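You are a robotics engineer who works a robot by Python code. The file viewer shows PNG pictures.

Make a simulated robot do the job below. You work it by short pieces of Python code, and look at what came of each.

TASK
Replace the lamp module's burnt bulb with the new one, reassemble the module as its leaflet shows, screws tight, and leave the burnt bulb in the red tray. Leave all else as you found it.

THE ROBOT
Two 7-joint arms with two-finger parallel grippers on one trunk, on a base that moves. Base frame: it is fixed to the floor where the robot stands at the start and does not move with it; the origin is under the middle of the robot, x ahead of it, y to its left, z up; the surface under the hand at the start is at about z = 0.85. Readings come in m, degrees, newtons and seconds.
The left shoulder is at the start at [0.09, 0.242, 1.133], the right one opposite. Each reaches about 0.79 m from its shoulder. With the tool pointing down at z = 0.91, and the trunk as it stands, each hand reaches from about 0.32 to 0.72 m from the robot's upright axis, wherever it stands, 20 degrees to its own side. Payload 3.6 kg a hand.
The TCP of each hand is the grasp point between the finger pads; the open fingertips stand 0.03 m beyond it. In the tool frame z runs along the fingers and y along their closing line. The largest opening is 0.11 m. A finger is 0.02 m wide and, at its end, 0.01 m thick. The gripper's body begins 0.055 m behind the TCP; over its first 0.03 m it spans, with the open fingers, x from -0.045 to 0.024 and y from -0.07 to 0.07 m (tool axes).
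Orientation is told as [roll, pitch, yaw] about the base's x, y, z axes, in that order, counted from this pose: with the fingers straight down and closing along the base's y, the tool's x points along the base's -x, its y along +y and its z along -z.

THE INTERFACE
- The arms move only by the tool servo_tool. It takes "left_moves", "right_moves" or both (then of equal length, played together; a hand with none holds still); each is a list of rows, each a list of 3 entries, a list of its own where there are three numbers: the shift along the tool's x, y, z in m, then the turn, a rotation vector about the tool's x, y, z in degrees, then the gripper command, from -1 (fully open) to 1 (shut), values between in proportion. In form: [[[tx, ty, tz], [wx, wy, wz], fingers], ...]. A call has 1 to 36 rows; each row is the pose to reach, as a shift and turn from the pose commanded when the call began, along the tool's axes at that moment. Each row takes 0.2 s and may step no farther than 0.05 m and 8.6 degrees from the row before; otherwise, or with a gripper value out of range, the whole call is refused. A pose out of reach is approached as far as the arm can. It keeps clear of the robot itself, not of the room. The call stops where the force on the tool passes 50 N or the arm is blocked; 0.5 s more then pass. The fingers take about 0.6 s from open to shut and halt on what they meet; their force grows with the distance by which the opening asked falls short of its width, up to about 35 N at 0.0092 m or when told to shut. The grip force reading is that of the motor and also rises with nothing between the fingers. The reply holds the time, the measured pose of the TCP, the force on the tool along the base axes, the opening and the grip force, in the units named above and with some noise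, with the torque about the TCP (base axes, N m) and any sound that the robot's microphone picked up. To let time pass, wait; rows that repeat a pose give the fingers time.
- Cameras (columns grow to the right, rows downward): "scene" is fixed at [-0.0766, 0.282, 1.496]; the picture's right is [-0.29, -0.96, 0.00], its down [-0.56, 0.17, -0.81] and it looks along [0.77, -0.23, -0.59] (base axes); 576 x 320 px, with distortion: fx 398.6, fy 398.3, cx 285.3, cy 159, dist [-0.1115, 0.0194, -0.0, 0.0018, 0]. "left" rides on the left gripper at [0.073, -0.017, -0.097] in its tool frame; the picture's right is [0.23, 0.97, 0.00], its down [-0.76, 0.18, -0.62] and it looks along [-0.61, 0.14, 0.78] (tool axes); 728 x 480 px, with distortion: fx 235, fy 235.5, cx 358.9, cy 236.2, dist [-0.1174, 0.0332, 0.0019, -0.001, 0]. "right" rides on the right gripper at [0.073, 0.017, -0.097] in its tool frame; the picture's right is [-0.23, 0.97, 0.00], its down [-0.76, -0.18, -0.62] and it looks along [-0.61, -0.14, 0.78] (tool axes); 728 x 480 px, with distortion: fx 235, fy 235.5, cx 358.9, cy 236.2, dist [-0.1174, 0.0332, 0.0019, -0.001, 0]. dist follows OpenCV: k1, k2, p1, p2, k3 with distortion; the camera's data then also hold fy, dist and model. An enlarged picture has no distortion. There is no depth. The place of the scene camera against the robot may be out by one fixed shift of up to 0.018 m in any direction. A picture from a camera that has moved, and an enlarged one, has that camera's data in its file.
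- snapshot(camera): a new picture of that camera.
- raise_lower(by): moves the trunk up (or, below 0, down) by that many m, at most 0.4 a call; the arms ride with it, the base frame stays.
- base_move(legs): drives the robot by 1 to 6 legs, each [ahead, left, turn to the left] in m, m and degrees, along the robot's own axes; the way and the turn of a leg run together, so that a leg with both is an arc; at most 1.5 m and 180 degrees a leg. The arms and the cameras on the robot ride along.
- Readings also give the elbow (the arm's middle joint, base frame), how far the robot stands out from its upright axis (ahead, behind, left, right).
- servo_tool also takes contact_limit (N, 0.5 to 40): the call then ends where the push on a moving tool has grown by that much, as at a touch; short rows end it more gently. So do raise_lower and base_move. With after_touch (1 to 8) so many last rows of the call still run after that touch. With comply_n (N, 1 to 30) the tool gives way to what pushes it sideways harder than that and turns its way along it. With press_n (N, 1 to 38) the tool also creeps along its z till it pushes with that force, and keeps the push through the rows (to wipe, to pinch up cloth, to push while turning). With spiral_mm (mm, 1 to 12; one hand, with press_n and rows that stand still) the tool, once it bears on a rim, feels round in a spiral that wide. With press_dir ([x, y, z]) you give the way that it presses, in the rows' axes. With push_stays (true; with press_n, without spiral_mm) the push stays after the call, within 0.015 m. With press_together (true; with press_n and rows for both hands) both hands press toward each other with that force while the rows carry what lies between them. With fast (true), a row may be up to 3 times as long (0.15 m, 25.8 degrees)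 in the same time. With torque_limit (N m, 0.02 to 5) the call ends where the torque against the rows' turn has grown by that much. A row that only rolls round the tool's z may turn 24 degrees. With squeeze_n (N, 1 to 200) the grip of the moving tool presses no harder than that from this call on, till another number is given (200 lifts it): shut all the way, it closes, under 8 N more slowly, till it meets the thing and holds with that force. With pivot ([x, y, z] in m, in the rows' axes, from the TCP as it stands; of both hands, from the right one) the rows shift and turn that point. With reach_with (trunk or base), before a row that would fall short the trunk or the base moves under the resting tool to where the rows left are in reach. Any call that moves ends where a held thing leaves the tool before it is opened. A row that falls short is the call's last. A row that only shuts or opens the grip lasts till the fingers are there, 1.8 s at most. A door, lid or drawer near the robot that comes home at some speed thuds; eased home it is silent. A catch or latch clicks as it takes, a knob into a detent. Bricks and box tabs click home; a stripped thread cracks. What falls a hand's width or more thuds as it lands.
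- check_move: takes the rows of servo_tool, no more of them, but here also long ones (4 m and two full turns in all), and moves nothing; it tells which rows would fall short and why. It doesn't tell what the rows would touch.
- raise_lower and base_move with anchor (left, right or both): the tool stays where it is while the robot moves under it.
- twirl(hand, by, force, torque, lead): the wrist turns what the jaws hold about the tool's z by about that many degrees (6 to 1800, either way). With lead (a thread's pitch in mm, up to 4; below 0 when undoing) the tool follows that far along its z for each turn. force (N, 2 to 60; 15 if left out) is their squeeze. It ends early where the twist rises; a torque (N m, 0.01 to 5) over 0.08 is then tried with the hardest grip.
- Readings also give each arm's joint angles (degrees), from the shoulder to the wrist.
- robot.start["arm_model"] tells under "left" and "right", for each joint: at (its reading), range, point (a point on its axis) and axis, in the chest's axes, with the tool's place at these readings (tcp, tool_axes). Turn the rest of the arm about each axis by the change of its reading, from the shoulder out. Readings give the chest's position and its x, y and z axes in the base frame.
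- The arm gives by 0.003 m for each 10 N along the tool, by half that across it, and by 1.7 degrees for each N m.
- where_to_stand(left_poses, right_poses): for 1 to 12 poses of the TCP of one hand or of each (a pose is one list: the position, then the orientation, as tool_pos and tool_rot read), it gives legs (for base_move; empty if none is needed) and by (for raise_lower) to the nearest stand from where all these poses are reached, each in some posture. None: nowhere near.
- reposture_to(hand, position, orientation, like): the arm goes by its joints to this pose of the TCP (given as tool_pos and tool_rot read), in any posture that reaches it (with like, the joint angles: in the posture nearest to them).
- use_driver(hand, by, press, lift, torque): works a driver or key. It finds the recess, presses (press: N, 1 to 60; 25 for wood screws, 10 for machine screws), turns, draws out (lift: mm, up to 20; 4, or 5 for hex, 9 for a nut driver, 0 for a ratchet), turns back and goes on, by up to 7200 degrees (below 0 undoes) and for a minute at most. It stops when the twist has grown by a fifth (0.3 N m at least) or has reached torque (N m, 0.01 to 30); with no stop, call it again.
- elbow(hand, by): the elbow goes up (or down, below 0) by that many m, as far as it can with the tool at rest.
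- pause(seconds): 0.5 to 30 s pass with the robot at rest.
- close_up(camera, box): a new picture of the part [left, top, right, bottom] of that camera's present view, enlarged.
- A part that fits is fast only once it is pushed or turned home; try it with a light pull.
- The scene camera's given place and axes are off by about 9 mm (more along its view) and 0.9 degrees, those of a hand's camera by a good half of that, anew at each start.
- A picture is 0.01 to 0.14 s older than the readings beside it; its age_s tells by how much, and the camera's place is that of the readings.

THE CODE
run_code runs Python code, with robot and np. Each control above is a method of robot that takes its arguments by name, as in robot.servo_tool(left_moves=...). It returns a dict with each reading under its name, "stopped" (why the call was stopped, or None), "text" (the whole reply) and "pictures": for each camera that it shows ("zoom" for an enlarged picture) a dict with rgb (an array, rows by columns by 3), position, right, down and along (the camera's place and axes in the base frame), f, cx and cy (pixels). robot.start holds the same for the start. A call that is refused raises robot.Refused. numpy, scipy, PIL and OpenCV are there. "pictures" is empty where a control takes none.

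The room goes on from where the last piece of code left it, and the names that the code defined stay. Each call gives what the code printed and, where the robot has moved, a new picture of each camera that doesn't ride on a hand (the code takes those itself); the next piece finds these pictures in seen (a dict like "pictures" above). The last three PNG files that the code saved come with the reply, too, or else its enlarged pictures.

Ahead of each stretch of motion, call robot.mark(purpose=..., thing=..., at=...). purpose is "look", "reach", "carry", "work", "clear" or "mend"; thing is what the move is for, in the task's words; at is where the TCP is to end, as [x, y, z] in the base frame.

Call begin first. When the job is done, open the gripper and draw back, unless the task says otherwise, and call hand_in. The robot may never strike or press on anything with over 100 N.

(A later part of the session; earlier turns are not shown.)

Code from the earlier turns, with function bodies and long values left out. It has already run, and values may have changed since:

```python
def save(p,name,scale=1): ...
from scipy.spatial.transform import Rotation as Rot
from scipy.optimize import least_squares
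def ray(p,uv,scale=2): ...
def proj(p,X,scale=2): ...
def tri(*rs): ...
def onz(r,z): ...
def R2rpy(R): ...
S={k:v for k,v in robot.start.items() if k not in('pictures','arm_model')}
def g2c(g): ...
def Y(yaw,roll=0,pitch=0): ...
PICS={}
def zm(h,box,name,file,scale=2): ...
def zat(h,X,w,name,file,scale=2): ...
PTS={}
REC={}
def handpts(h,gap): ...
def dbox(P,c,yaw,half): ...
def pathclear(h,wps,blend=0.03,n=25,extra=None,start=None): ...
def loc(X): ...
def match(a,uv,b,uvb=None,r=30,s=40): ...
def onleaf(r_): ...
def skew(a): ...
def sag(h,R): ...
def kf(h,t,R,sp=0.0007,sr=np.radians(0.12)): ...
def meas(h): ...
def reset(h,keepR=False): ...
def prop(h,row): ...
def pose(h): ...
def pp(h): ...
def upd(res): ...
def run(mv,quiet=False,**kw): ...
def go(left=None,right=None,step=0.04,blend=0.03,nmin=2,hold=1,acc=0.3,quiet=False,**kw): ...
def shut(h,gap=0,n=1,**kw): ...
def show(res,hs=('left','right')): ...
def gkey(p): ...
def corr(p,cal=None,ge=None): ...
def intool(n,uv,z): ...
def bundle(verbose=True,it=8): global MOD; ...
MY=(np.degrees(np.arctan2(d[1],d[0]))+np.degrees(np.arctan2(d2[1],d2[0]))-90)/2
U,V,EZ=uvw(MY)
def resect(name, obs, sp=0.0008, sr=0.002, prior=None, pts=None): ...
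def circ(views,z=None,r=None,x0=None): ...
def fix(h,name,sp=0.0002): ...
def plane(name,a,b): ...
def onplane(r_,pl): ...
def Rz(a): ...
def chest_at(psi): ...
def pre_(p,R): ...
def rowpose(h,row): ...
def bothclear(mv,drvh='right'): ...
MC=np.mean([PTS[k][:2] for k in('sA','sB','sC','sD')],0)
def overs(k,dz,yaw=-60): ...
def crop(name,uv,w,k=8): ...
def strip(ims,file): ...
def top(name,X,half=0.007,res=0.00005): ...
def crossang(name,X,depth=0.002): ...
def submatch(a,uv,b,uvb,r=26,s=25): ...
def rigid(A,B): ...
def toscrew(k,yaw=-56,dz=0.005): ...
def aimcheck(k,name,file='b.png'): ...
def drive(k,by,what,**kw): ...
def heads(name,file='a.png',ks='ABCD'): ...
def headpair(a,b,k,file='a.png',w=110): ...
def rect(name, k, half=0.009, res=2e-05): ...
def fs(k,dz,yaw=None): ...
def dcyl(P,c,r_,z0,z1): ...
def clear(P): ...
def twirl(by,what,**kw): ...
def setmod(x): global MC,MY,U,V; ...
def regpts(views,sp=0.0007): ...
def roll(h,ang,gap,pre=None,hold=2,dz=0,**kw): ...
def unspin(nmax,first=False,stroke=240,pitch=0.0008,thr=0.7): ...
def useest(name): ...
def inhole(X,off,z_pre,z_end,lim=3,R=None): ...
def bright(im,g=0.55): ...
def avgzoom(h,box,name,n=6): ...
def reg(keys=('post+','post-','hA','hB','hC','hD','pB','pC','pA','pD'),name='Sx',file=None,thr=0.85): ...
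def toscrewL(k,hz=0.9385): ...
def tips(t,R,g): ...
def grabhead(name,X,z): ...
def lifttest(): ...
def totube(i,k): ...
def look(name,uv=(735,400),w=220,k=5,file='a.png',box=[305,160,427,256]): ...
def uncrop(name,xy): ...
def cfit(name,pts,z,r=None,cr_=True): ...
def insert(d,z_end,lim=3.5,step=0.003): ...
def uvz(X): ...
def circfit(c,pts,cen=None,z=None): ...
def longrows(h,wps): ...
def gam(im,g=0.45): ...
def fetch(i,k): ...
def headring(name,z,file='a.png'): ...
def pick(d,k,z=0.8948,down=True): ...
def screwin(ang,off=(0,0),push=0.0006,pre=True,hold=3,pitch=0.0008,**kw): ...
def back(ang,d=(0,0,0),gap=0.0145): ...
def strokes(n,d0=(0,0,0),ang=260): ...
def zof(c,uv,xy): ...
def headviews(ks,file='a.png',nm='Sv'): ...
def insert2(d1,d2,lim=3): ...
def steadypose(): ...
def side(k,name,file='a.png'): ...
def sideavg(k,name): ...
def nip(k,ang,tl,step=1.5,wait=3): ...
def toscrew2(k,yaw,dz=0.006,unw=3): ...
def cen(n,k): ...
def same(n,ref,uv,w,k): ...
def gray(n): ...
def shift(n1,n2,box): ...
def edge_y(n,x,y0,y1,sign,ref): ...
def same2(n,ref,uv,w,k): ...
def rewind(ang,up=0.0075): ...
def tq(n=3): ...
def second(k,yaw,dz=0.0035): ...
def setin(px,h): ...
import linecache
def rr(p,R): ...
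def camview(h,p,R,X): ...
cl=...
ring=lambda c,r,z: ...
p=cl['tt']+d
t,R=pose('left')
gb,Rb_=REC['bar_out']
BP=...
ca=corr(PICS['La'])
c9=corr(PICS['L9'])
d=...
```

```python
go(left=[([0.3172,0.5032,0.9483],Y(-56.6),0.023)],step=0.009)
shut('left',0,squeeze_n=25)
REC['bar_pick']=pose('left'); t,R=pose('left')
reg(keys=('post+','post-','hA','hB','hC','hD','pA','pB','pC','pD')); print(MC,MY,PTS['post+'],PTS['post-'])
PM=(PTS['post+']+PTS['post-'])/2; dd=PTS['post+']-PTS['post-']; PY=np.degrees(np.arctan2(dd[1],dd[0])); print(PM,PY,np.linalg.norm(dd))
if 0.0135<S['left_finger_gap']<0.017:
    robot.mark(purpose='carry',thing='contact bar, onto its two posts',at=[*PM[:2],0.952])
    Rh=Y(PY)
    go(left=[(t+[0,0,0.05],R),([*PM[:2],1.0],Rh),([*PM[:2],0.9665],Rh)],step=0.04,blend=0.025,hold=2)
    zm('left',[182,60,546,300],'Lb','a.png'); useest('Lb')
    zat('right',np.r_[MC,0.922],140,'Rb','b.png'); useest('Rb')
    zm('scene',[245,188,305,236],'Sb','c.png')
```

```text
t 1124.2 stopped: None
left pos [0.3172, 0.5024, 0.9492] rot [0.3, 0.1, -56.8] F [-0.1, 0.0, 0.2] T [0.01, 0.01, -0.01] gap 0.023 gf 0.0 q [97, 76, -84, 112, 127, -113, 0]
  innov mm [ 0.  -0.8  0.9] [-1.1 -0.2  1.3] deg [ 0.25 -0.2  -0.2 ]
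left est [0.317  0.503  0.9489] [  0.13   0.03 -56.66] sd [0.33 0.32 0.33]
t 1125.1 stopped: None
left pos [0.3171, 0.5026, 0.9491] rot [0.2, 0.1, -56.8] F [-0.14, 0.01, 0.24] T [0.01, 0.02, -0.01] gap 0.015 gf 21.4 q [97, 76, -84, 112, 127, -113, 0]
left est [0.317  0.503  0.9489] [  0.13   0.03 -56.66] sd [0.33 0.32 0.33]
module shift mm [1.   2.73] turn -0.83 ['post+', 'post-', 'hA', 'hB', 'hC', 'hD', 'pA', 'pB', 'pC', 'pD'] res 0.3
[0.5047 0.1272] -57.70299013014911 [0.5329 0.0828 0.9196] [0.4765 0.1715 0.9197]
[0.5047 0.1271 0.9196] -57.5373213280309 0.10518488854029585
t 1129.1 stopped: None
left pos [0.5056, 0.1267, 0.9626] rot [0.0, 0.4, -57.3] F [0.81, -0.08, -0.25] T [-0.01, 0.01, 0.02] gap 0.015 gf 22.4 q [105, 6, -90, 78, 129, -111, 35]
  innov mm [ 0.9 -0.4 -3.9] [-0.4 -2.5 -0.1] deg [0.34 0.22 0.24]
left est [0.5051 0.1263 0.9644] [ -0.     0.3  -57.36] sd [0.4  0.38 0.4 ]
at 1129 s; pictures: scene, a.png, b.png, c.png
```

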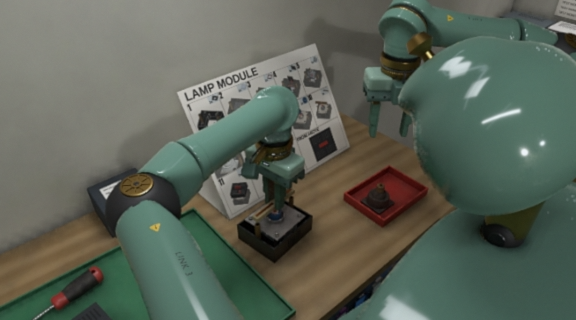

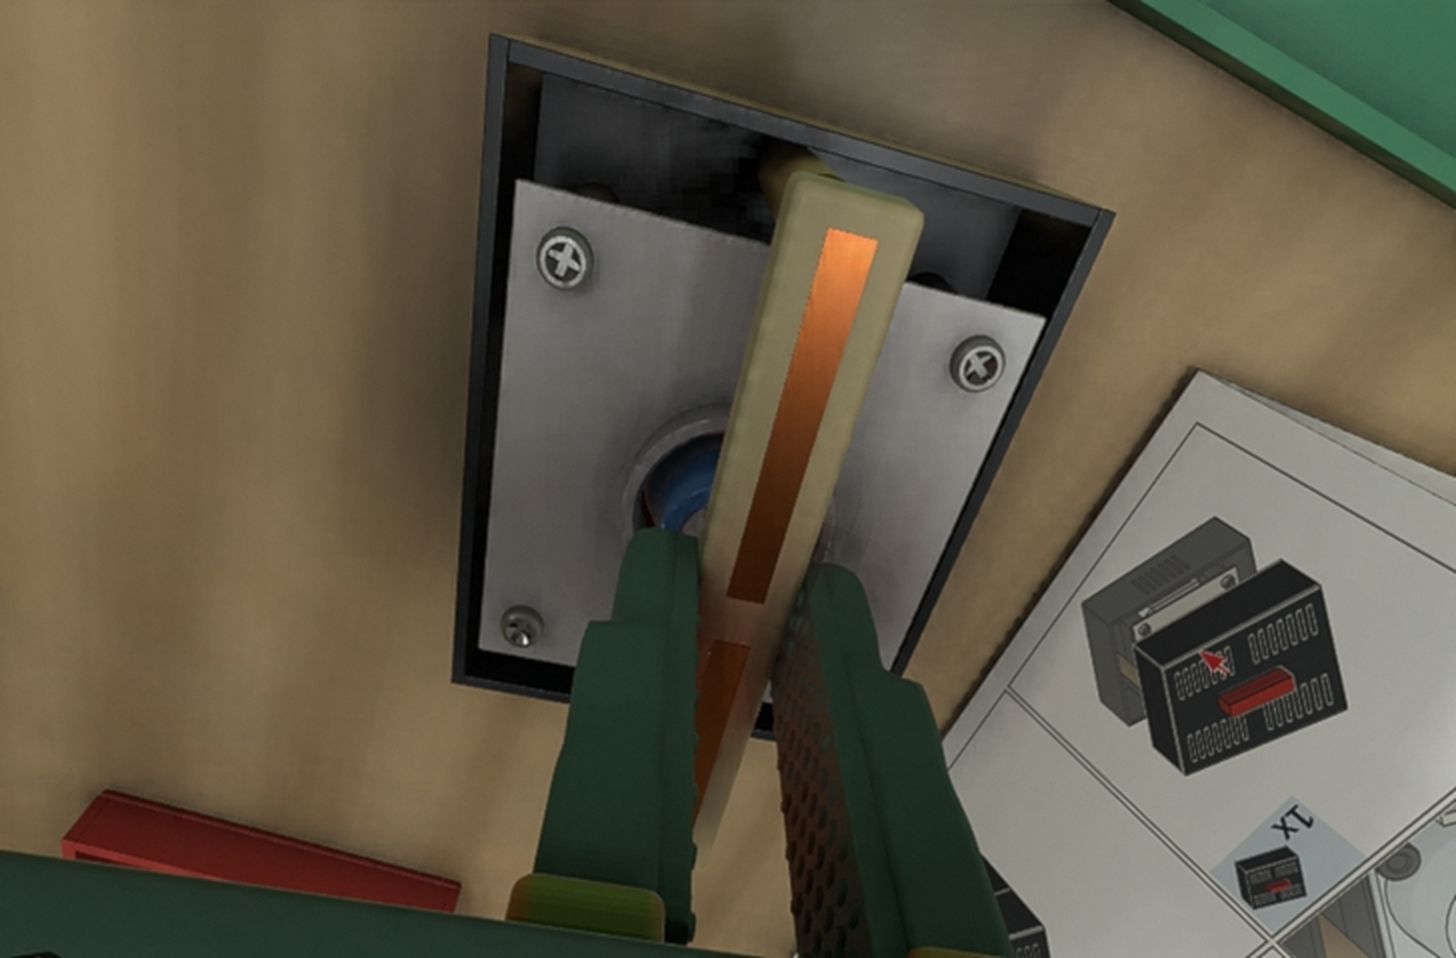

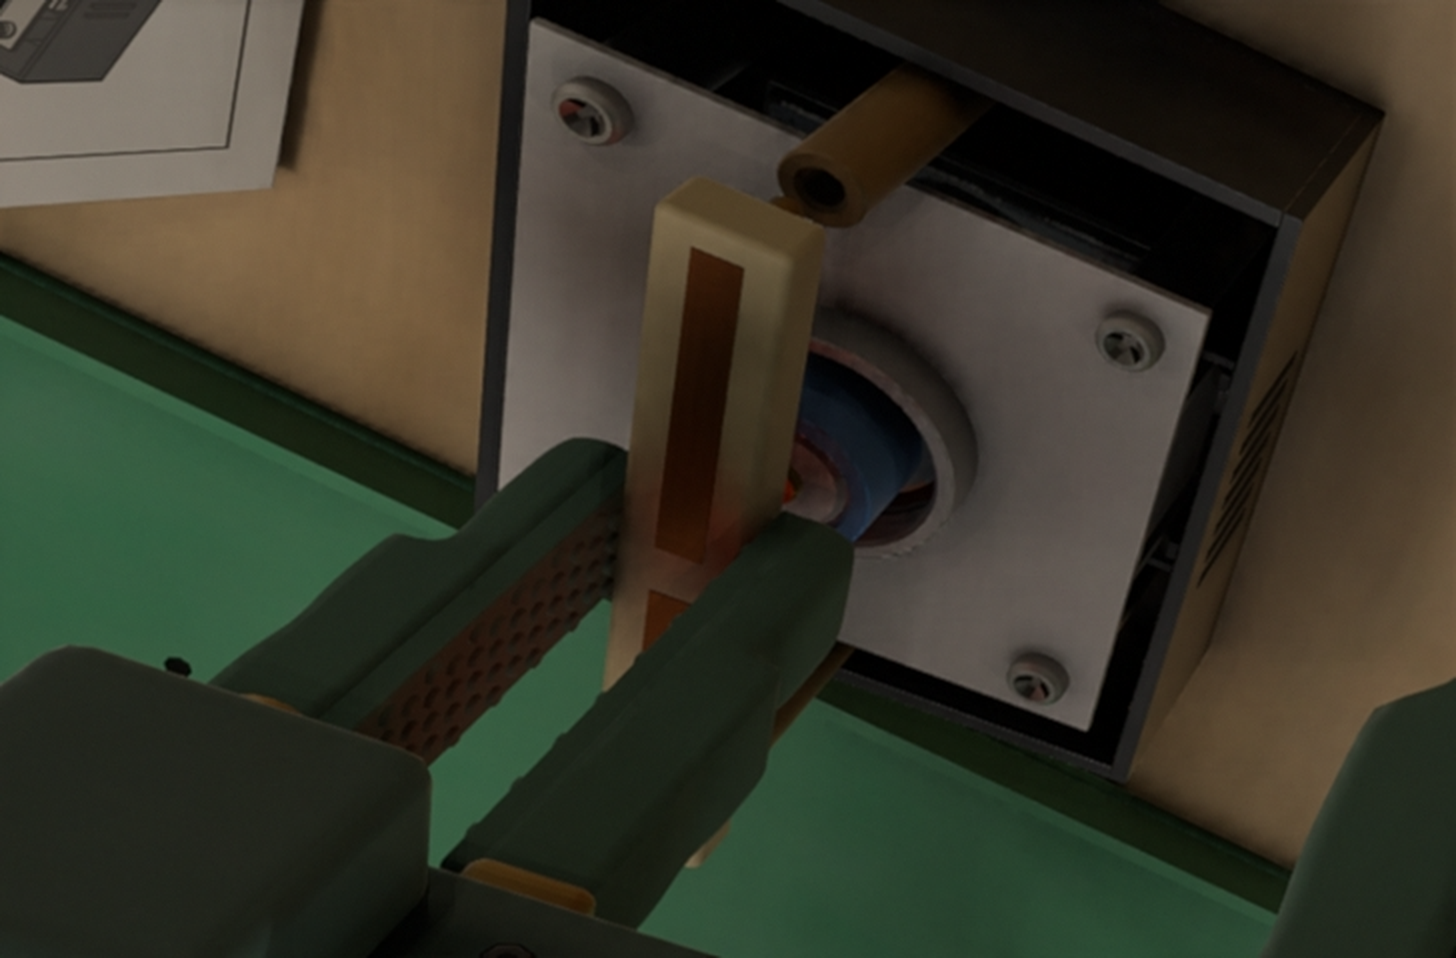

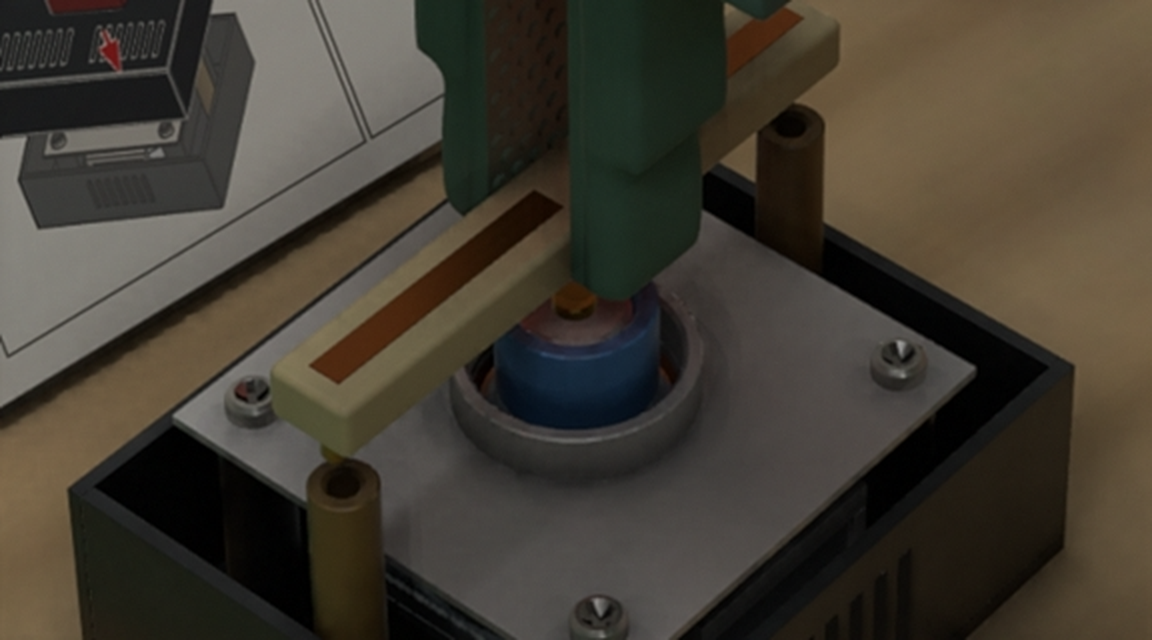

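```python
cl=resect('Lb',{'pC':(517,179),'pD':(1046,318),'pB':(480,647),'sC':(564,261),'sD':(978,367),'hC':(491,33),'hD':(1115,212)},prior=pose('left'))
cr=resect('Rb',{'post+':(820,186),'pA':(532,18),'pB':(1209,311),'pC':(1088,731)},prior=pose('right'))
cs=corr(PICS['Sb']); print('scene posts',proj(cs,PTS['post-']),proj(cs,PTS['post+']))
def barfit(views,x0):
    def model(x):
        L,g,w=x[6:9]; m=dict(a1=(-L,-w),a2=(-L,w),b1=(-g,-w),b2=(-g,w),c1=(g,-w),c2=(g,w),d1=(L,-w),d2=(L,w))
        R=Rot.from_euler('ZYX',x[3:6]).as_matrix(); return {k:x[:3]+R@np.r_[v,0] for k,v in m.items()},R
    def f(x):
        P,_=model(x); return np.concatenate([(proj(corr(PICS[n]),P[k])[0]-uv) for n,o in views.items() for k,uv in o.items()]+[(x[6:9]-[0.0546,0.004,0.003])*2000,[x[5]*50]])
    s=least_squares(f,np.r_[x0,0.0546,0.004,0.003],x_scale=0.001); P,R=model(s.x)
    print('bar mid',(loc(s.x[:3])*1000).round(2),'ypr',np.degrees(s.x[3:6]).round(2),s.x[6:].round(4),'res px',np.abs(s.fun).max().round(1))
    out={}
    for k,sg in(('post+',1),('post-',-1)):
        pin=s.x[:3]+R@[sg*0.0526,0,-0.0185]; d=pin-PTS[k]; out[k]=d; print(k,'pin off (U,V,z) mm',(np.array([d@U,d@V,d[2]])*1000).round(2))
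    return s.x,out
xb,off=barfit({'Sb':dict(a2=(310,366),a1=(337,384),b2=(535,190),b1=(562,207)),
 'Rb':dict(d2=(692,248),d1=(744,267),c2=(656,548),c1=(703,563),b2=(650,590)),
 'Lb':dict(a1=(828,227),a2=(878,239),b1=(728,597),b2=(764,604),c1=(716,639),c2=(751,646))},[*MC,0.942,np.radians(MY),0,0])
print('bar in tool',cl['tR'].T@(xb[:3]-cl['tt'])*1000)
c7=corr(PICS['L7']); print('orig in tool',np.mean([intool('L7',p,0.022) for p in[(690,488),(745,498),(673,551),(726,561)]],0),c7['tt'])
```

```text
Lb err mm [1.1 2.3 0.2] deg [-0.04 -0.07 -0.06] res 1.7 tcp [0.506  0.1268 0.9646] [  0.01   0.28 -57.32]
Rb err mm [-0.1  2.2 -0.1] deg [-0.03 -0.04 -0.06] res 1.5 tcp [ 0.4904 -0.0995  1.0998] [ -0.03  -0.08 164.73]
scene posts [[342.4569 483.4889]] [[790.4248 125.2398]]
bar mid [ -0.63   0.76 943.19] ypr [-57.42   0.14   1.23] [0.0539 0.004  0.0029] res px 2.1
post+ pin off (U,V,z) mm [-0.75  1.28  5.  ]
post- pin off (U,V,z) mm [-0.76  1.07  5.12]
bar in tool [ 1.5373 -0.0881 21.3808]
orig in tool [-0.8927  0.3127 22.    ] [0.5029 0.1238 0.9521]
at 1129 s; pictures: none, as the robot has not moved
```

```python
fix('left','Lb'); t,R=pose('left'); p=t+0.0007*U-0.0009*V; R2=Rz(-0.1)@R
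go(left=[(p-[0,0,0.0015],R2),(p-[0,0,0.0135],R2)],step=0.002,blend=0.001,hold=1,contact_limit=5,acc=0.1)
print(S['text'][-400:] if 'sound' in S['text'] else '')
zm('left',[182,60,546,300],'Lb','a.png'); useest('Lb')
zat('right',np.r_[MC,0.922],140,'Rb','b.png'); useest('Rb')
zm('scene',[245,188,305,236],'Sb','c.png')
```

```text
left est [0.5059 0.1268 0.9645] [  0.     0.29 -57.34] sd [0.19 0.19 0.19]
t 1131.1 stopped: None
left pos [0.5068, 0.126, 0.9512] rot [0.0, 0.1, -57.5] F [-1.3, -0.7, -0.2] T [-0.1, -0.09, -0.03] gap 0.015 gf 22.4 q [103, 6, -90, 78, 127, -110, 34]
  | heard: snap
  innov mm [1.3 0.3 0.2] [-0.9 -0.2  0.7] deg [-0.16 -0.1  -0.06]
left est [0.5055 0.1257 0.9511] [  0.01   0.25 -57.43] sd [0.19 0.19 0.19]
at 1131 s; pictures: scene, a.png, b.png, c.png
```

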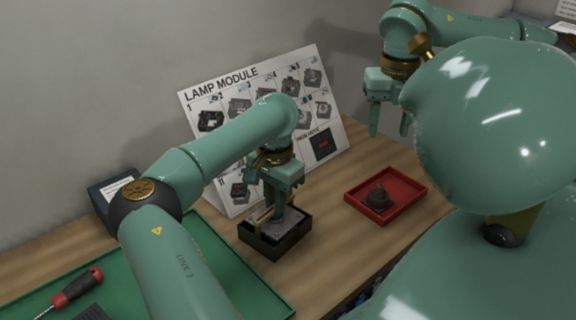

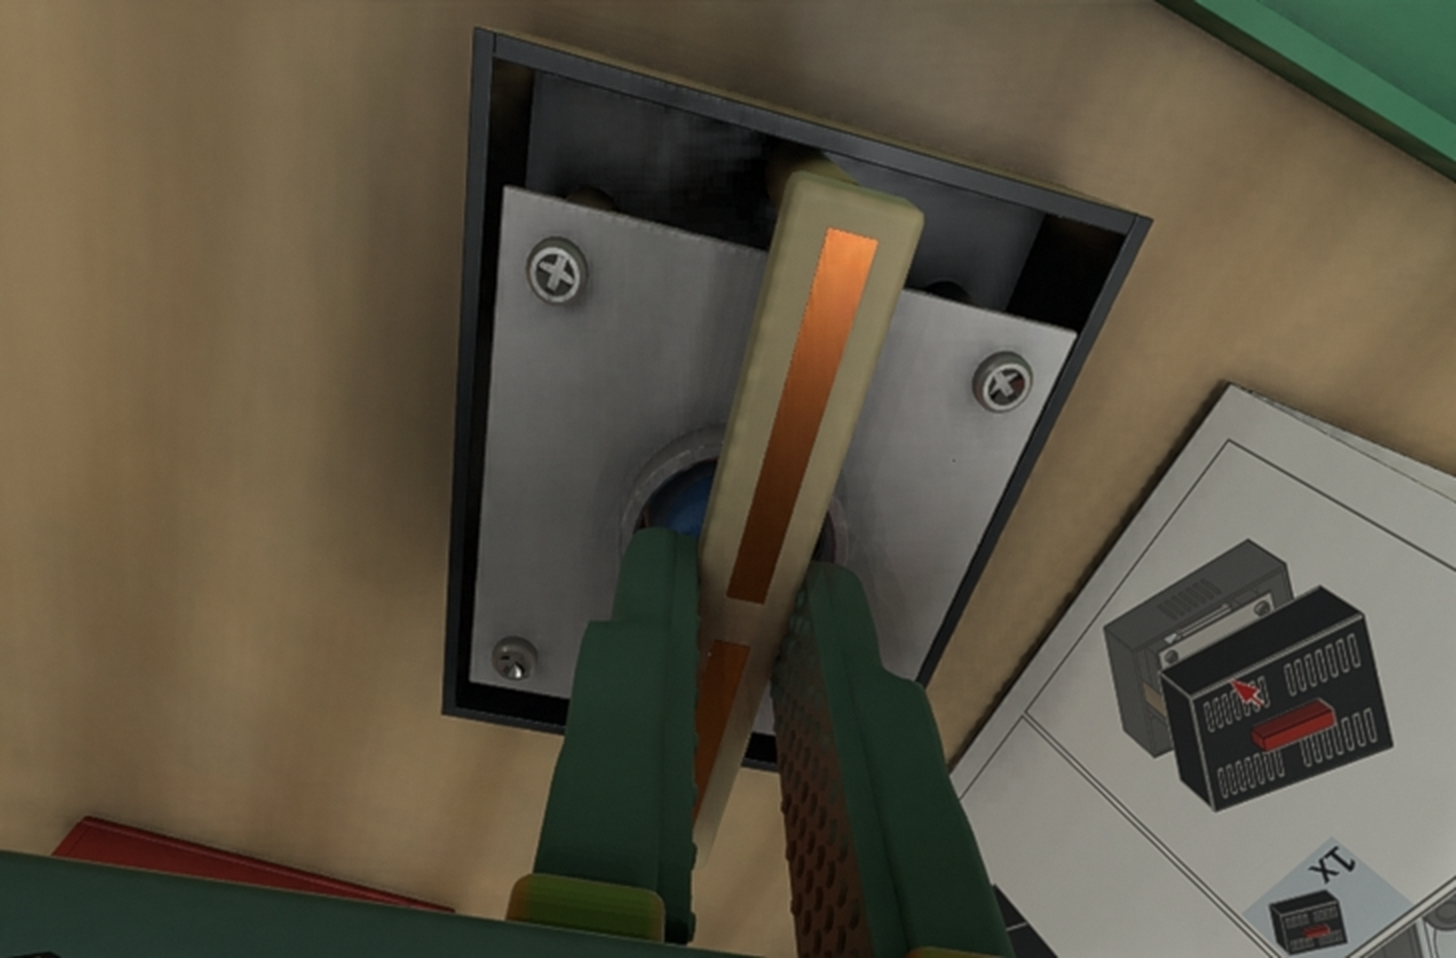

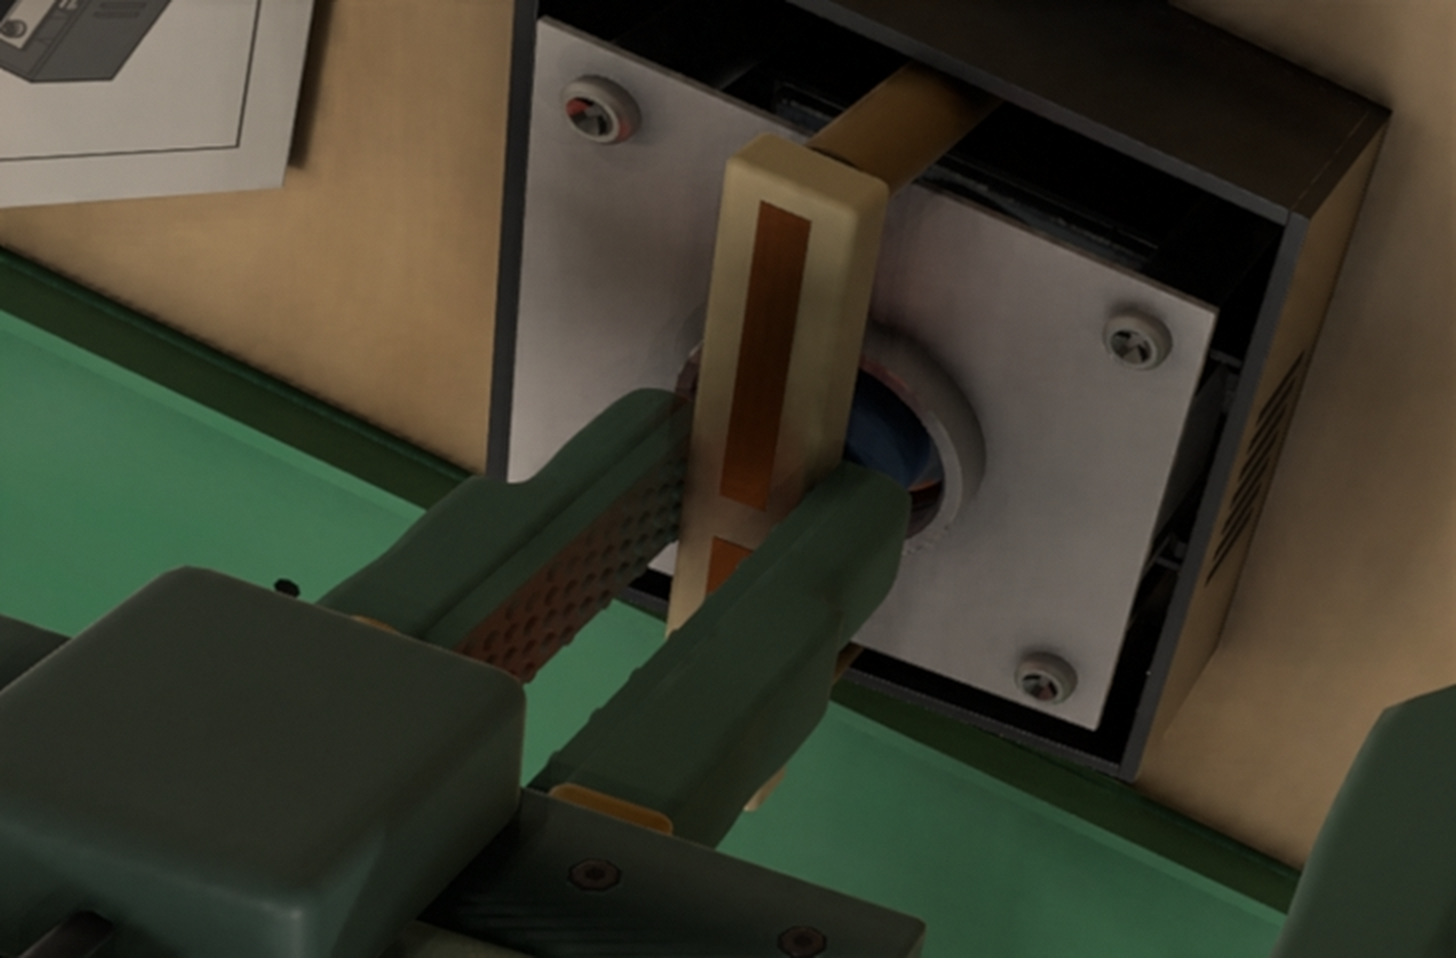

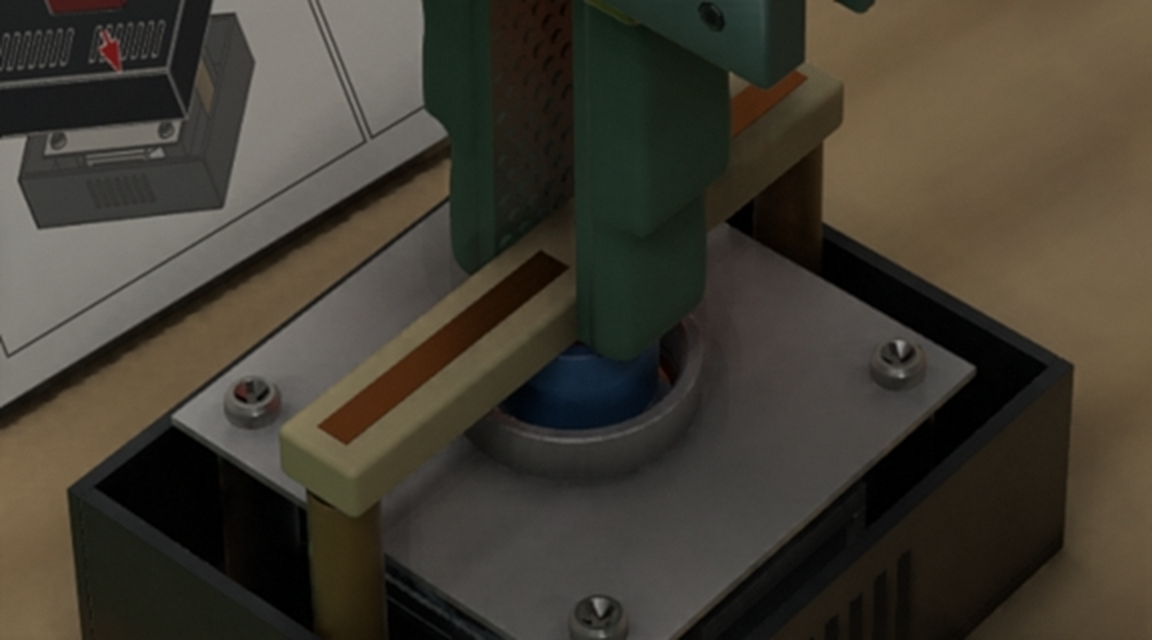

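```python
t,R=pose('left'); robot.mark(purpose='work',thing='contact bar, pressed home',at=(t-[0,0,0.001]).tolist())
go(left=[(t-[0,0,0.003],R)],step=0.0015,hold=1,contact_limit=9,acc=0.1)
zm('scene',[245,188,305,236],'Sb','a.png'); save(PICS['S9'],'b.png',2)
```

```text
t 1132.1 stopped: None
left pos [0.5067, 0.126, 0.9512] rot [0.0, 0.2, -57.4] F [0.8, -2.0, 5.8] T [-0.03, -0.04, 0.0] gap 0.015 gf 22.5 q [103, 6, -90, 78, 127, -110, 34]
  innov mm [1.  0.6 1.3] [-1.1  0.1  1.8] deg [-0.05 -0.02  0.03]
left est [0.5055 0.1257 0.9483] [  0.02   0.24 -57.4 ] sd [0.19 0.19 0.19]
at 1132 s; pictures: scene, a.png, b.png
```

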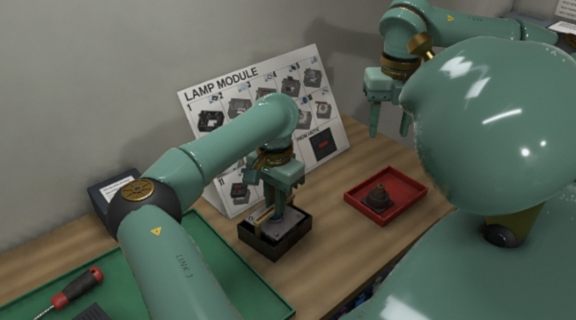

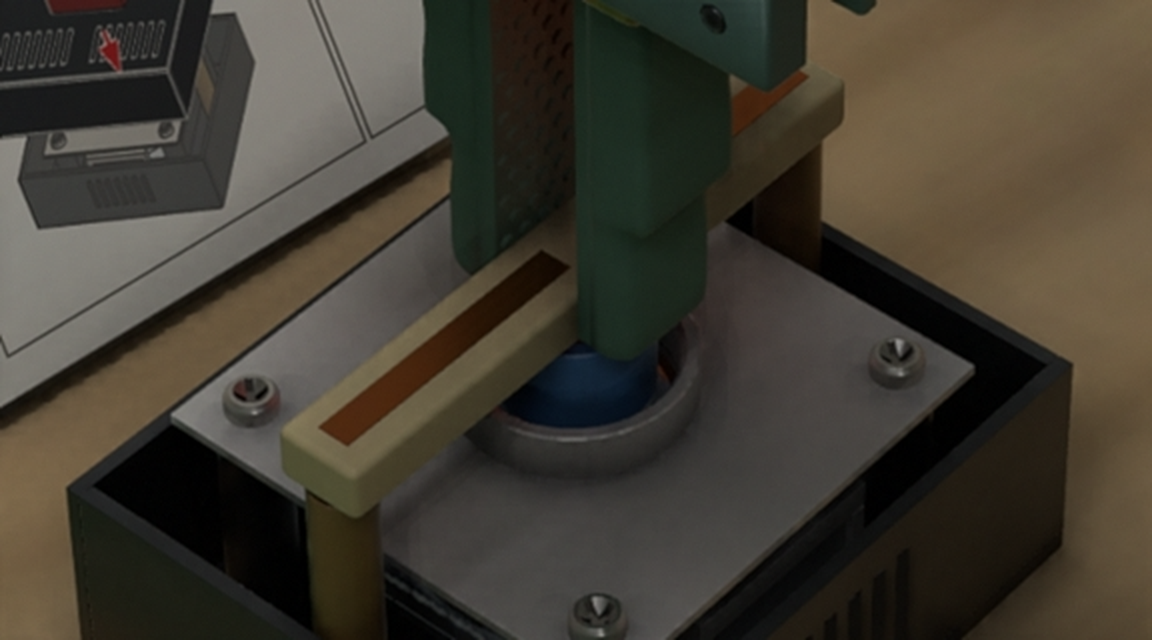

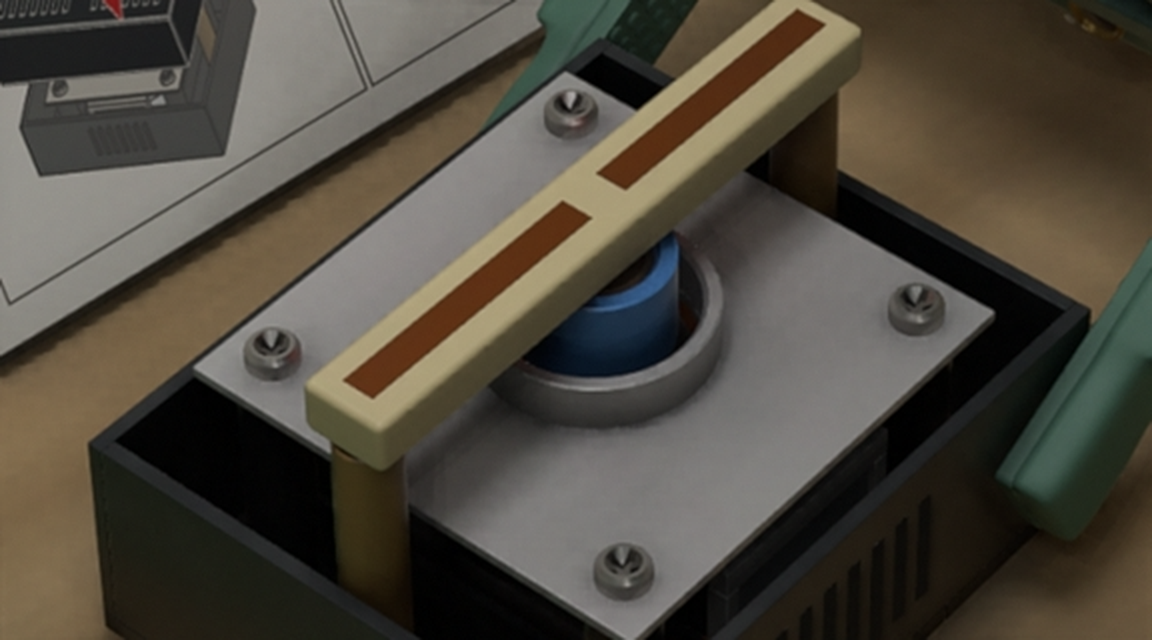

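```python
t,R=pose('left'); gc,Rc_=REC['cover_out']
robot.mark(purpose='clear',thing='contact bar',at=(t+[0,0,0.04]).tolist())
run({'left_moves':[[[0,0,-0.0025],[0,0,0],g2c(0.028)]]*2},quiet=True); print(S['left_finger_gap']); reset('left')
robot.mark(purpose='reach',thing="cover's red handle",at=gc.tolist())
go(left=[(t+[0,0,0.05],R),([*gc[:2],0.99],Y(-56.6)),([*gc[:2],0.955],Y(-56.6),0.028)],step=0.04,blend=0.025,hold=2)
zm('left',[182,60,546,300],'La','a.png'); useest('La')
zm('scene',[245,188,305,236],'Sb','c.png')
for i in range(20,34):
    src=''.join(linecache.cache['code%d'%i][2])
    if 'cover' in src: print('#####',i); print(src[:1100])
```

```text
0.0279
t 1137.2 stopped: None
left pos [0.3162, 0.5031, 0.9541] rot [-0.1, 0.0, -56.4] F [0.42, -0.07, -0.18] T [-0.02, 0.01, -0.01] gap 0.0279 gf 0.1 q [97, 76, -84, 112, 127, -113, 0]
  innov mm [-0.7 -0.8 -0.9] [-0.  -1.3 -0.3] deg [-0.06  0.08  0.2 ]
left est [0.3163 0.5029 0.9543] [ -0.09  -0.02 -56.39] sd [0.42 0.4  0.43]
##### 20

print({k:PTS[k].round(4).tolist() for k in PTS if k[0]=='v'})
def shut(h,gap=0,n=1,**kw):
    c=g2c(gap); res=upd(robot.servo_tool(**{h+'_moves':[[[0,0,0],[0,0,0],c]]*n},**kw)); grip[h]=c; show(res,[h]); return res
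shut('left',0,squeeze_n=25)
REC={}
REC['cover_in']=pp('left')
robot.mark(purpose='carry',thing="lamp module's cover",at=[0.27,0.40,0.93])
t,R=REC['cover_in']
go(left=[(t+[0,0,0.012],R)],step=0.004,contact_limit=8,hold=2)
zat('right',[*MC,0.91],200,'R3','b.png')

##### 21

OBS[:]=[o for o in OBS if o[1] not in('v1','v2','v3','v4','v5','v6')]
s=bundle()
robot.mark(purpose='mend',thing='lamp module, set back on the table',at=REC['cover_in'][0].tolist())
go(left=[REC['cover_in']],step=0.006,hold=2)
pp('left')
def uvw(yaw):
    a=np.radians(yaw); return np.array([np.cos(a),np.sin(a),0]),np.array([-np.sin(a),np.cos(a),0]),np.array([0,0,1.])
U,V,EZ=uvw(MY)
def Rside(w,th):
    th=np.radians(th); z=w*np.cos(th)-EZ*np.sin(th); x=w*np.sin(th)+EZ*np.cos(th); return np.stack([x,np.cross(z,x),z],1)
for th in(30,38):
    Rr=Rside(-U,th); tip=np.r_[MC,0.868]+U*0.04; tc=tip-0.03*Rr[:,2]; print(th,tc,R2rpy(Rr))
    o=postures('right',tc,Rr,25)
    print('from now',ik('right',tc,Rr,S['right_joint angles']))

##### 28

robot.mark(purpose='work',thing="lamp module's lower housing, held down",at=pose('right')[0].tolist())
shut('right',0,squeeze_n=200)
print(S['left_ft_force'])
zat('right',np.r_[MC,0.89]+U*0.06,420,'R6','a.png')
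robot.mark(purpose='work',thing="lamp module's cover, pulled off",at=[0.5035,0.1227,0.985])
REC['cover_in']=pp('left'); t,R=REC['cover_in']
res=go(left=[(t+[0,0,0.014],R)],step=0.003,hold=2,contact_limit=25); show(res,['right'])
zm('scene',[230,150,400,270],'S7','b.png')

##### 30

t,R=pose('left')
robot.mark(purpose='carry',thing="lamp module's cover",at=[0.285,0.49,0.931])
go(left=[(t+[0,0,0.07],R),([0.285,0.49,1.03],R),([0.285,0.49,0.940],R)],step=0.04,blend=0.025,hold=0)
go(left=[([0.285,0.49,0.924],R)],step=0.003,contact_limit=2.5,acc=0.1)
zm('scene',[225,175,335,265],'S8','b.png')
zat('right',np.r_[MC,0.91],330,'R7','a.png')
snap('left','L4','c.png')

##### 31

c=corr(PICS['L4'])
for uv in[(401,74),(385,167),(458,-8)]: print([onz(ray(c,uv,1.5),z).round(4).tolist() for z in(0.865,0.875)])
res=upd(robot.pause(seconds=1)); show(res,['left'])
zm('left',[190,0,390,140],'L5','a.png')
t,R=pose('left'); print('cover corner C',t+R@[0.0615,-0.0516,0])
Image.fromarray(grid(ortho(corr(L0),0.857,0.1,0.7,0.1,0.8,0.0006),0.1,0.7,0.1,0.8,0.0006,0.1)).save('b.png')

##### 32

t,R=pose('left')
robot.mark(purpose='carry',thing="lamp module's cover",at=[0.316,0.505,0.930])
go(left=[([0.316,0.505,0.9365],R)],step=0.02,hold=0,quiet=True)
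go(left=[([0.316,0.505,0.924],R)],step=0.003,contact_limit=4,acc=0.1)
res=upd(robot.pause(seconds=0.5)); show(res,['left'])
at 1137 s; pictures: scene, a.png, c.png
```

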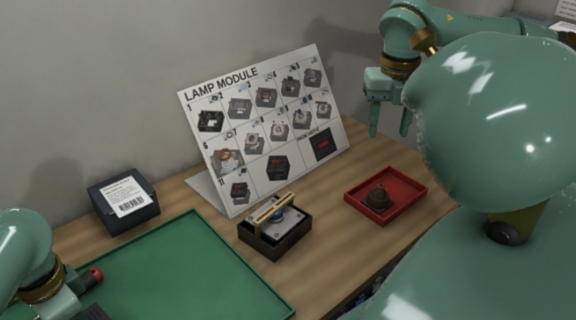

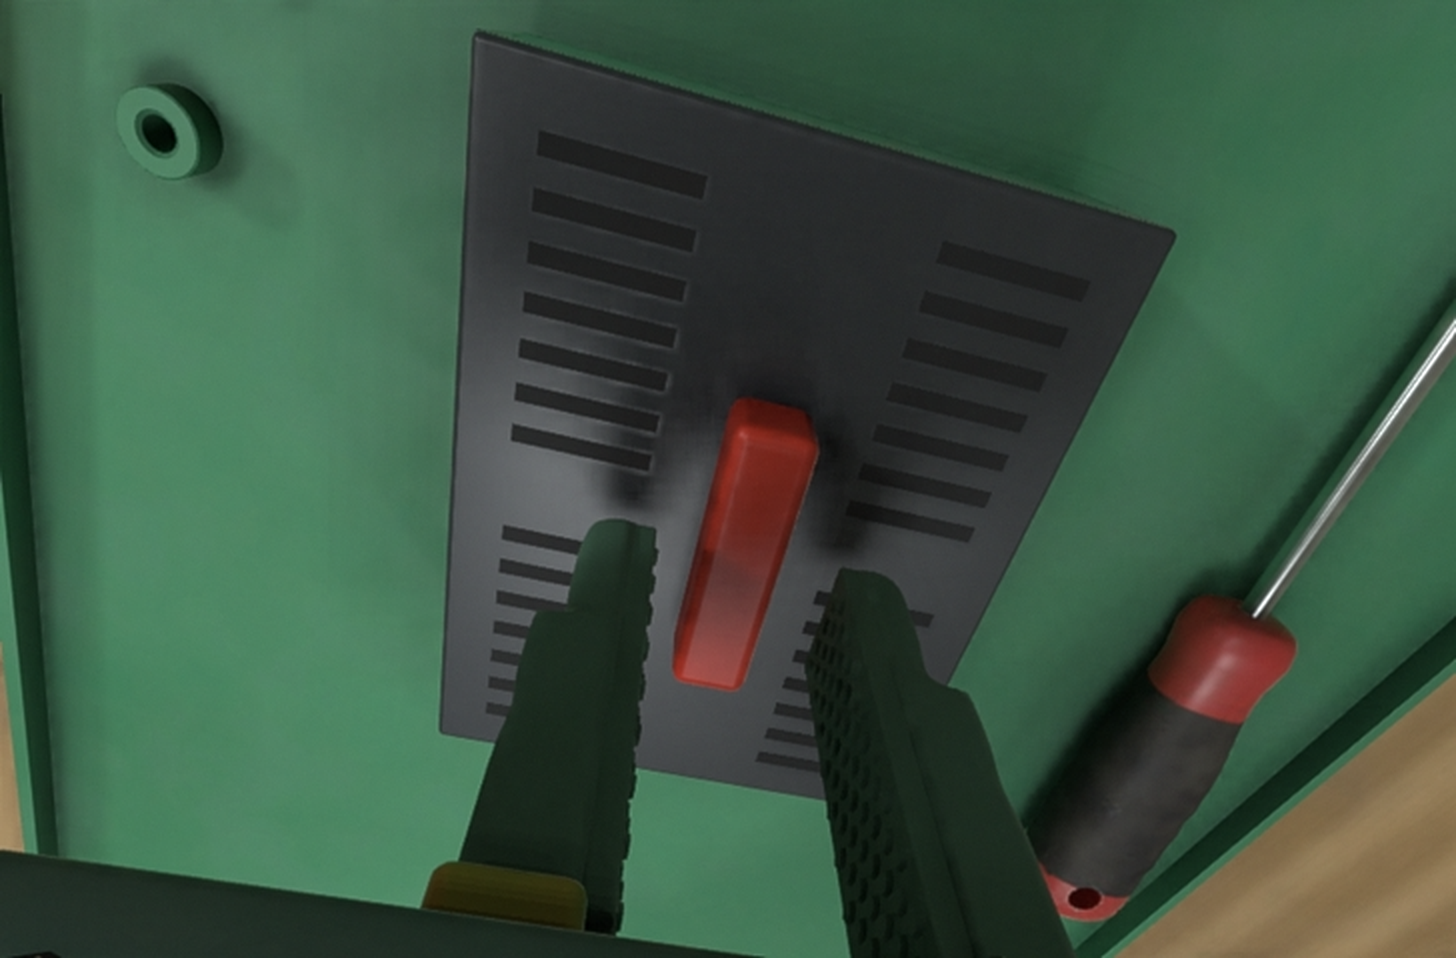

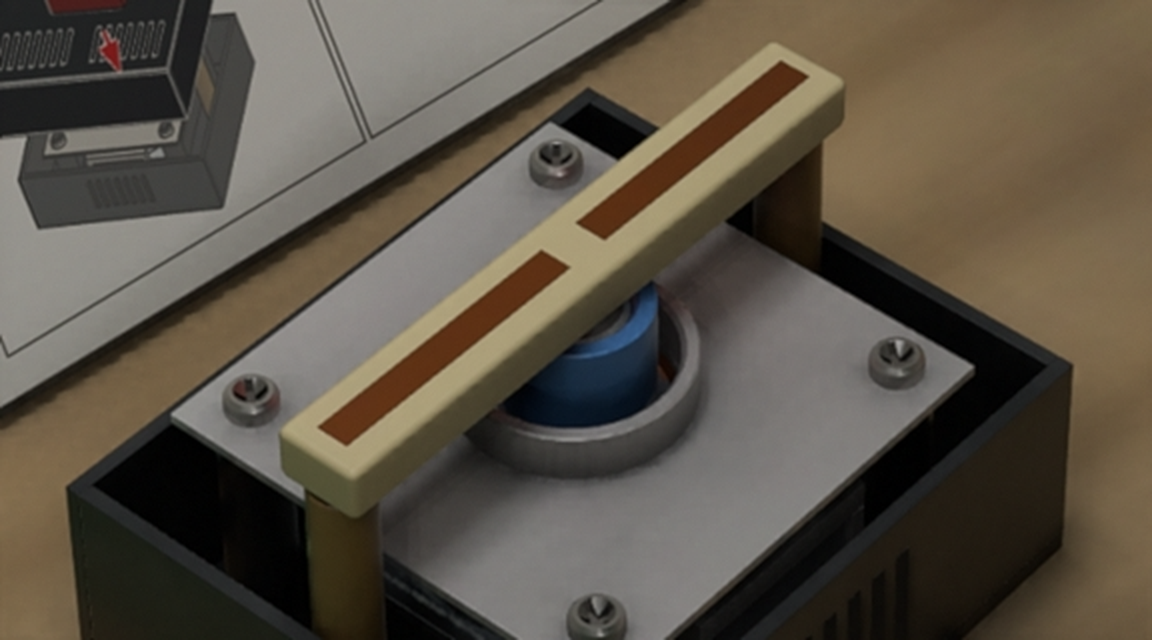

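```python
ca=corr(PICS['La'])
for z in(0.9008,0.902):
    C_,D_,B_=[onz(ray(ca,p),z) for p in((475,30),(1178,233),(440,733))]
    print(z,'centre',((D_+B_)/2).round(4),'size',np.linalg.norm(B_-C_).round(4),np.linalg.norm(D_-C_).round(4),'yaw',np.degrees(np.arctan2(*(B_-C_)[[1,0]])).round(2),(np.degrees(np.arctan2(*(D_-C_)[[1,0]]))-90).round(2))
print([onz(ray(ca,p),0.9163).round(4) for p in((735,440),(815,455),(672,678),(740,692))])
reg(keys=('hA','hB','hC','hD','pA','pB','pC','pD')); print(MC,MY,[ (k,(loc(PTS[k])*1000).round(1)) for k in('hA','hB','hC','hD')])
save(PICS['S7'],'a.png',2); save(PICS['R6'],'b.png',2)
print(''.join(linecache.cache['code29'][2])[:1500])
```

```text
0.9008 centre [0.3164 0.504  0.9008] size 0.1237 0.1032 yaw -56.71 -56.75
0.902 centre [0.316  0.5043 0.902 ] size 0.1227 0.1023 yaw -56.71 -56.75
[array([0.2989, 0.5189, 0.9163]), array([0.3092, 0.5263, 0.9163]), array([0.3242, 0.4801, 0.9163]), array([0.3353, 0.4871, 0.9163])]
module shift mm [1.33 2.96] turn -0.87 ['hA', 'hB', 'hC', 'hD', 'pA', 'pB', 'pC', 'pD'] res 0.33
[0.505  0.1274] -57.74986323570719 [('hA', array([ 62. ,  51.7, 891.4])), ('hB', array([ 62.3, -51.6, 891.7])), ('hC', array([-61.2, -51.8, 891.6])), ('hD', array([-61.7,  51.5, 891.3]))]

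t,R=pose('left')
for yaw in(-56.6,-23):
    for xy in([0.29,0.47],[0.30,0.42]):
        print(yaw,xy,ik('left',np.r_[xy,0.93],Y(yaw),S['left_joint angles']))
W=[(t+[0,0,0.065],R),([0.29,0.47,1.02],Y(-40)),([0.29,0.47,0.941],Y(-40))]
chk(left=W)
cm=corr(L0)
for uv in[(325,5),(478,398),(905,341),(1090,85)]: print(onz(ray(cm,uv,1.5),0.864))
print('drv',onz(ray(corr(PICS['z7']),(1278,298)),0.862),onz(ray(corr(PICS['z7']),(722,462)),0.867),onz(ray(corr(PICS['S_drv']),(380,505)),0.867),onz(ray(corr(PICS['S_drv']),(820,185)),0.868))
at 1137 s; pictures: a.png, b.png
```

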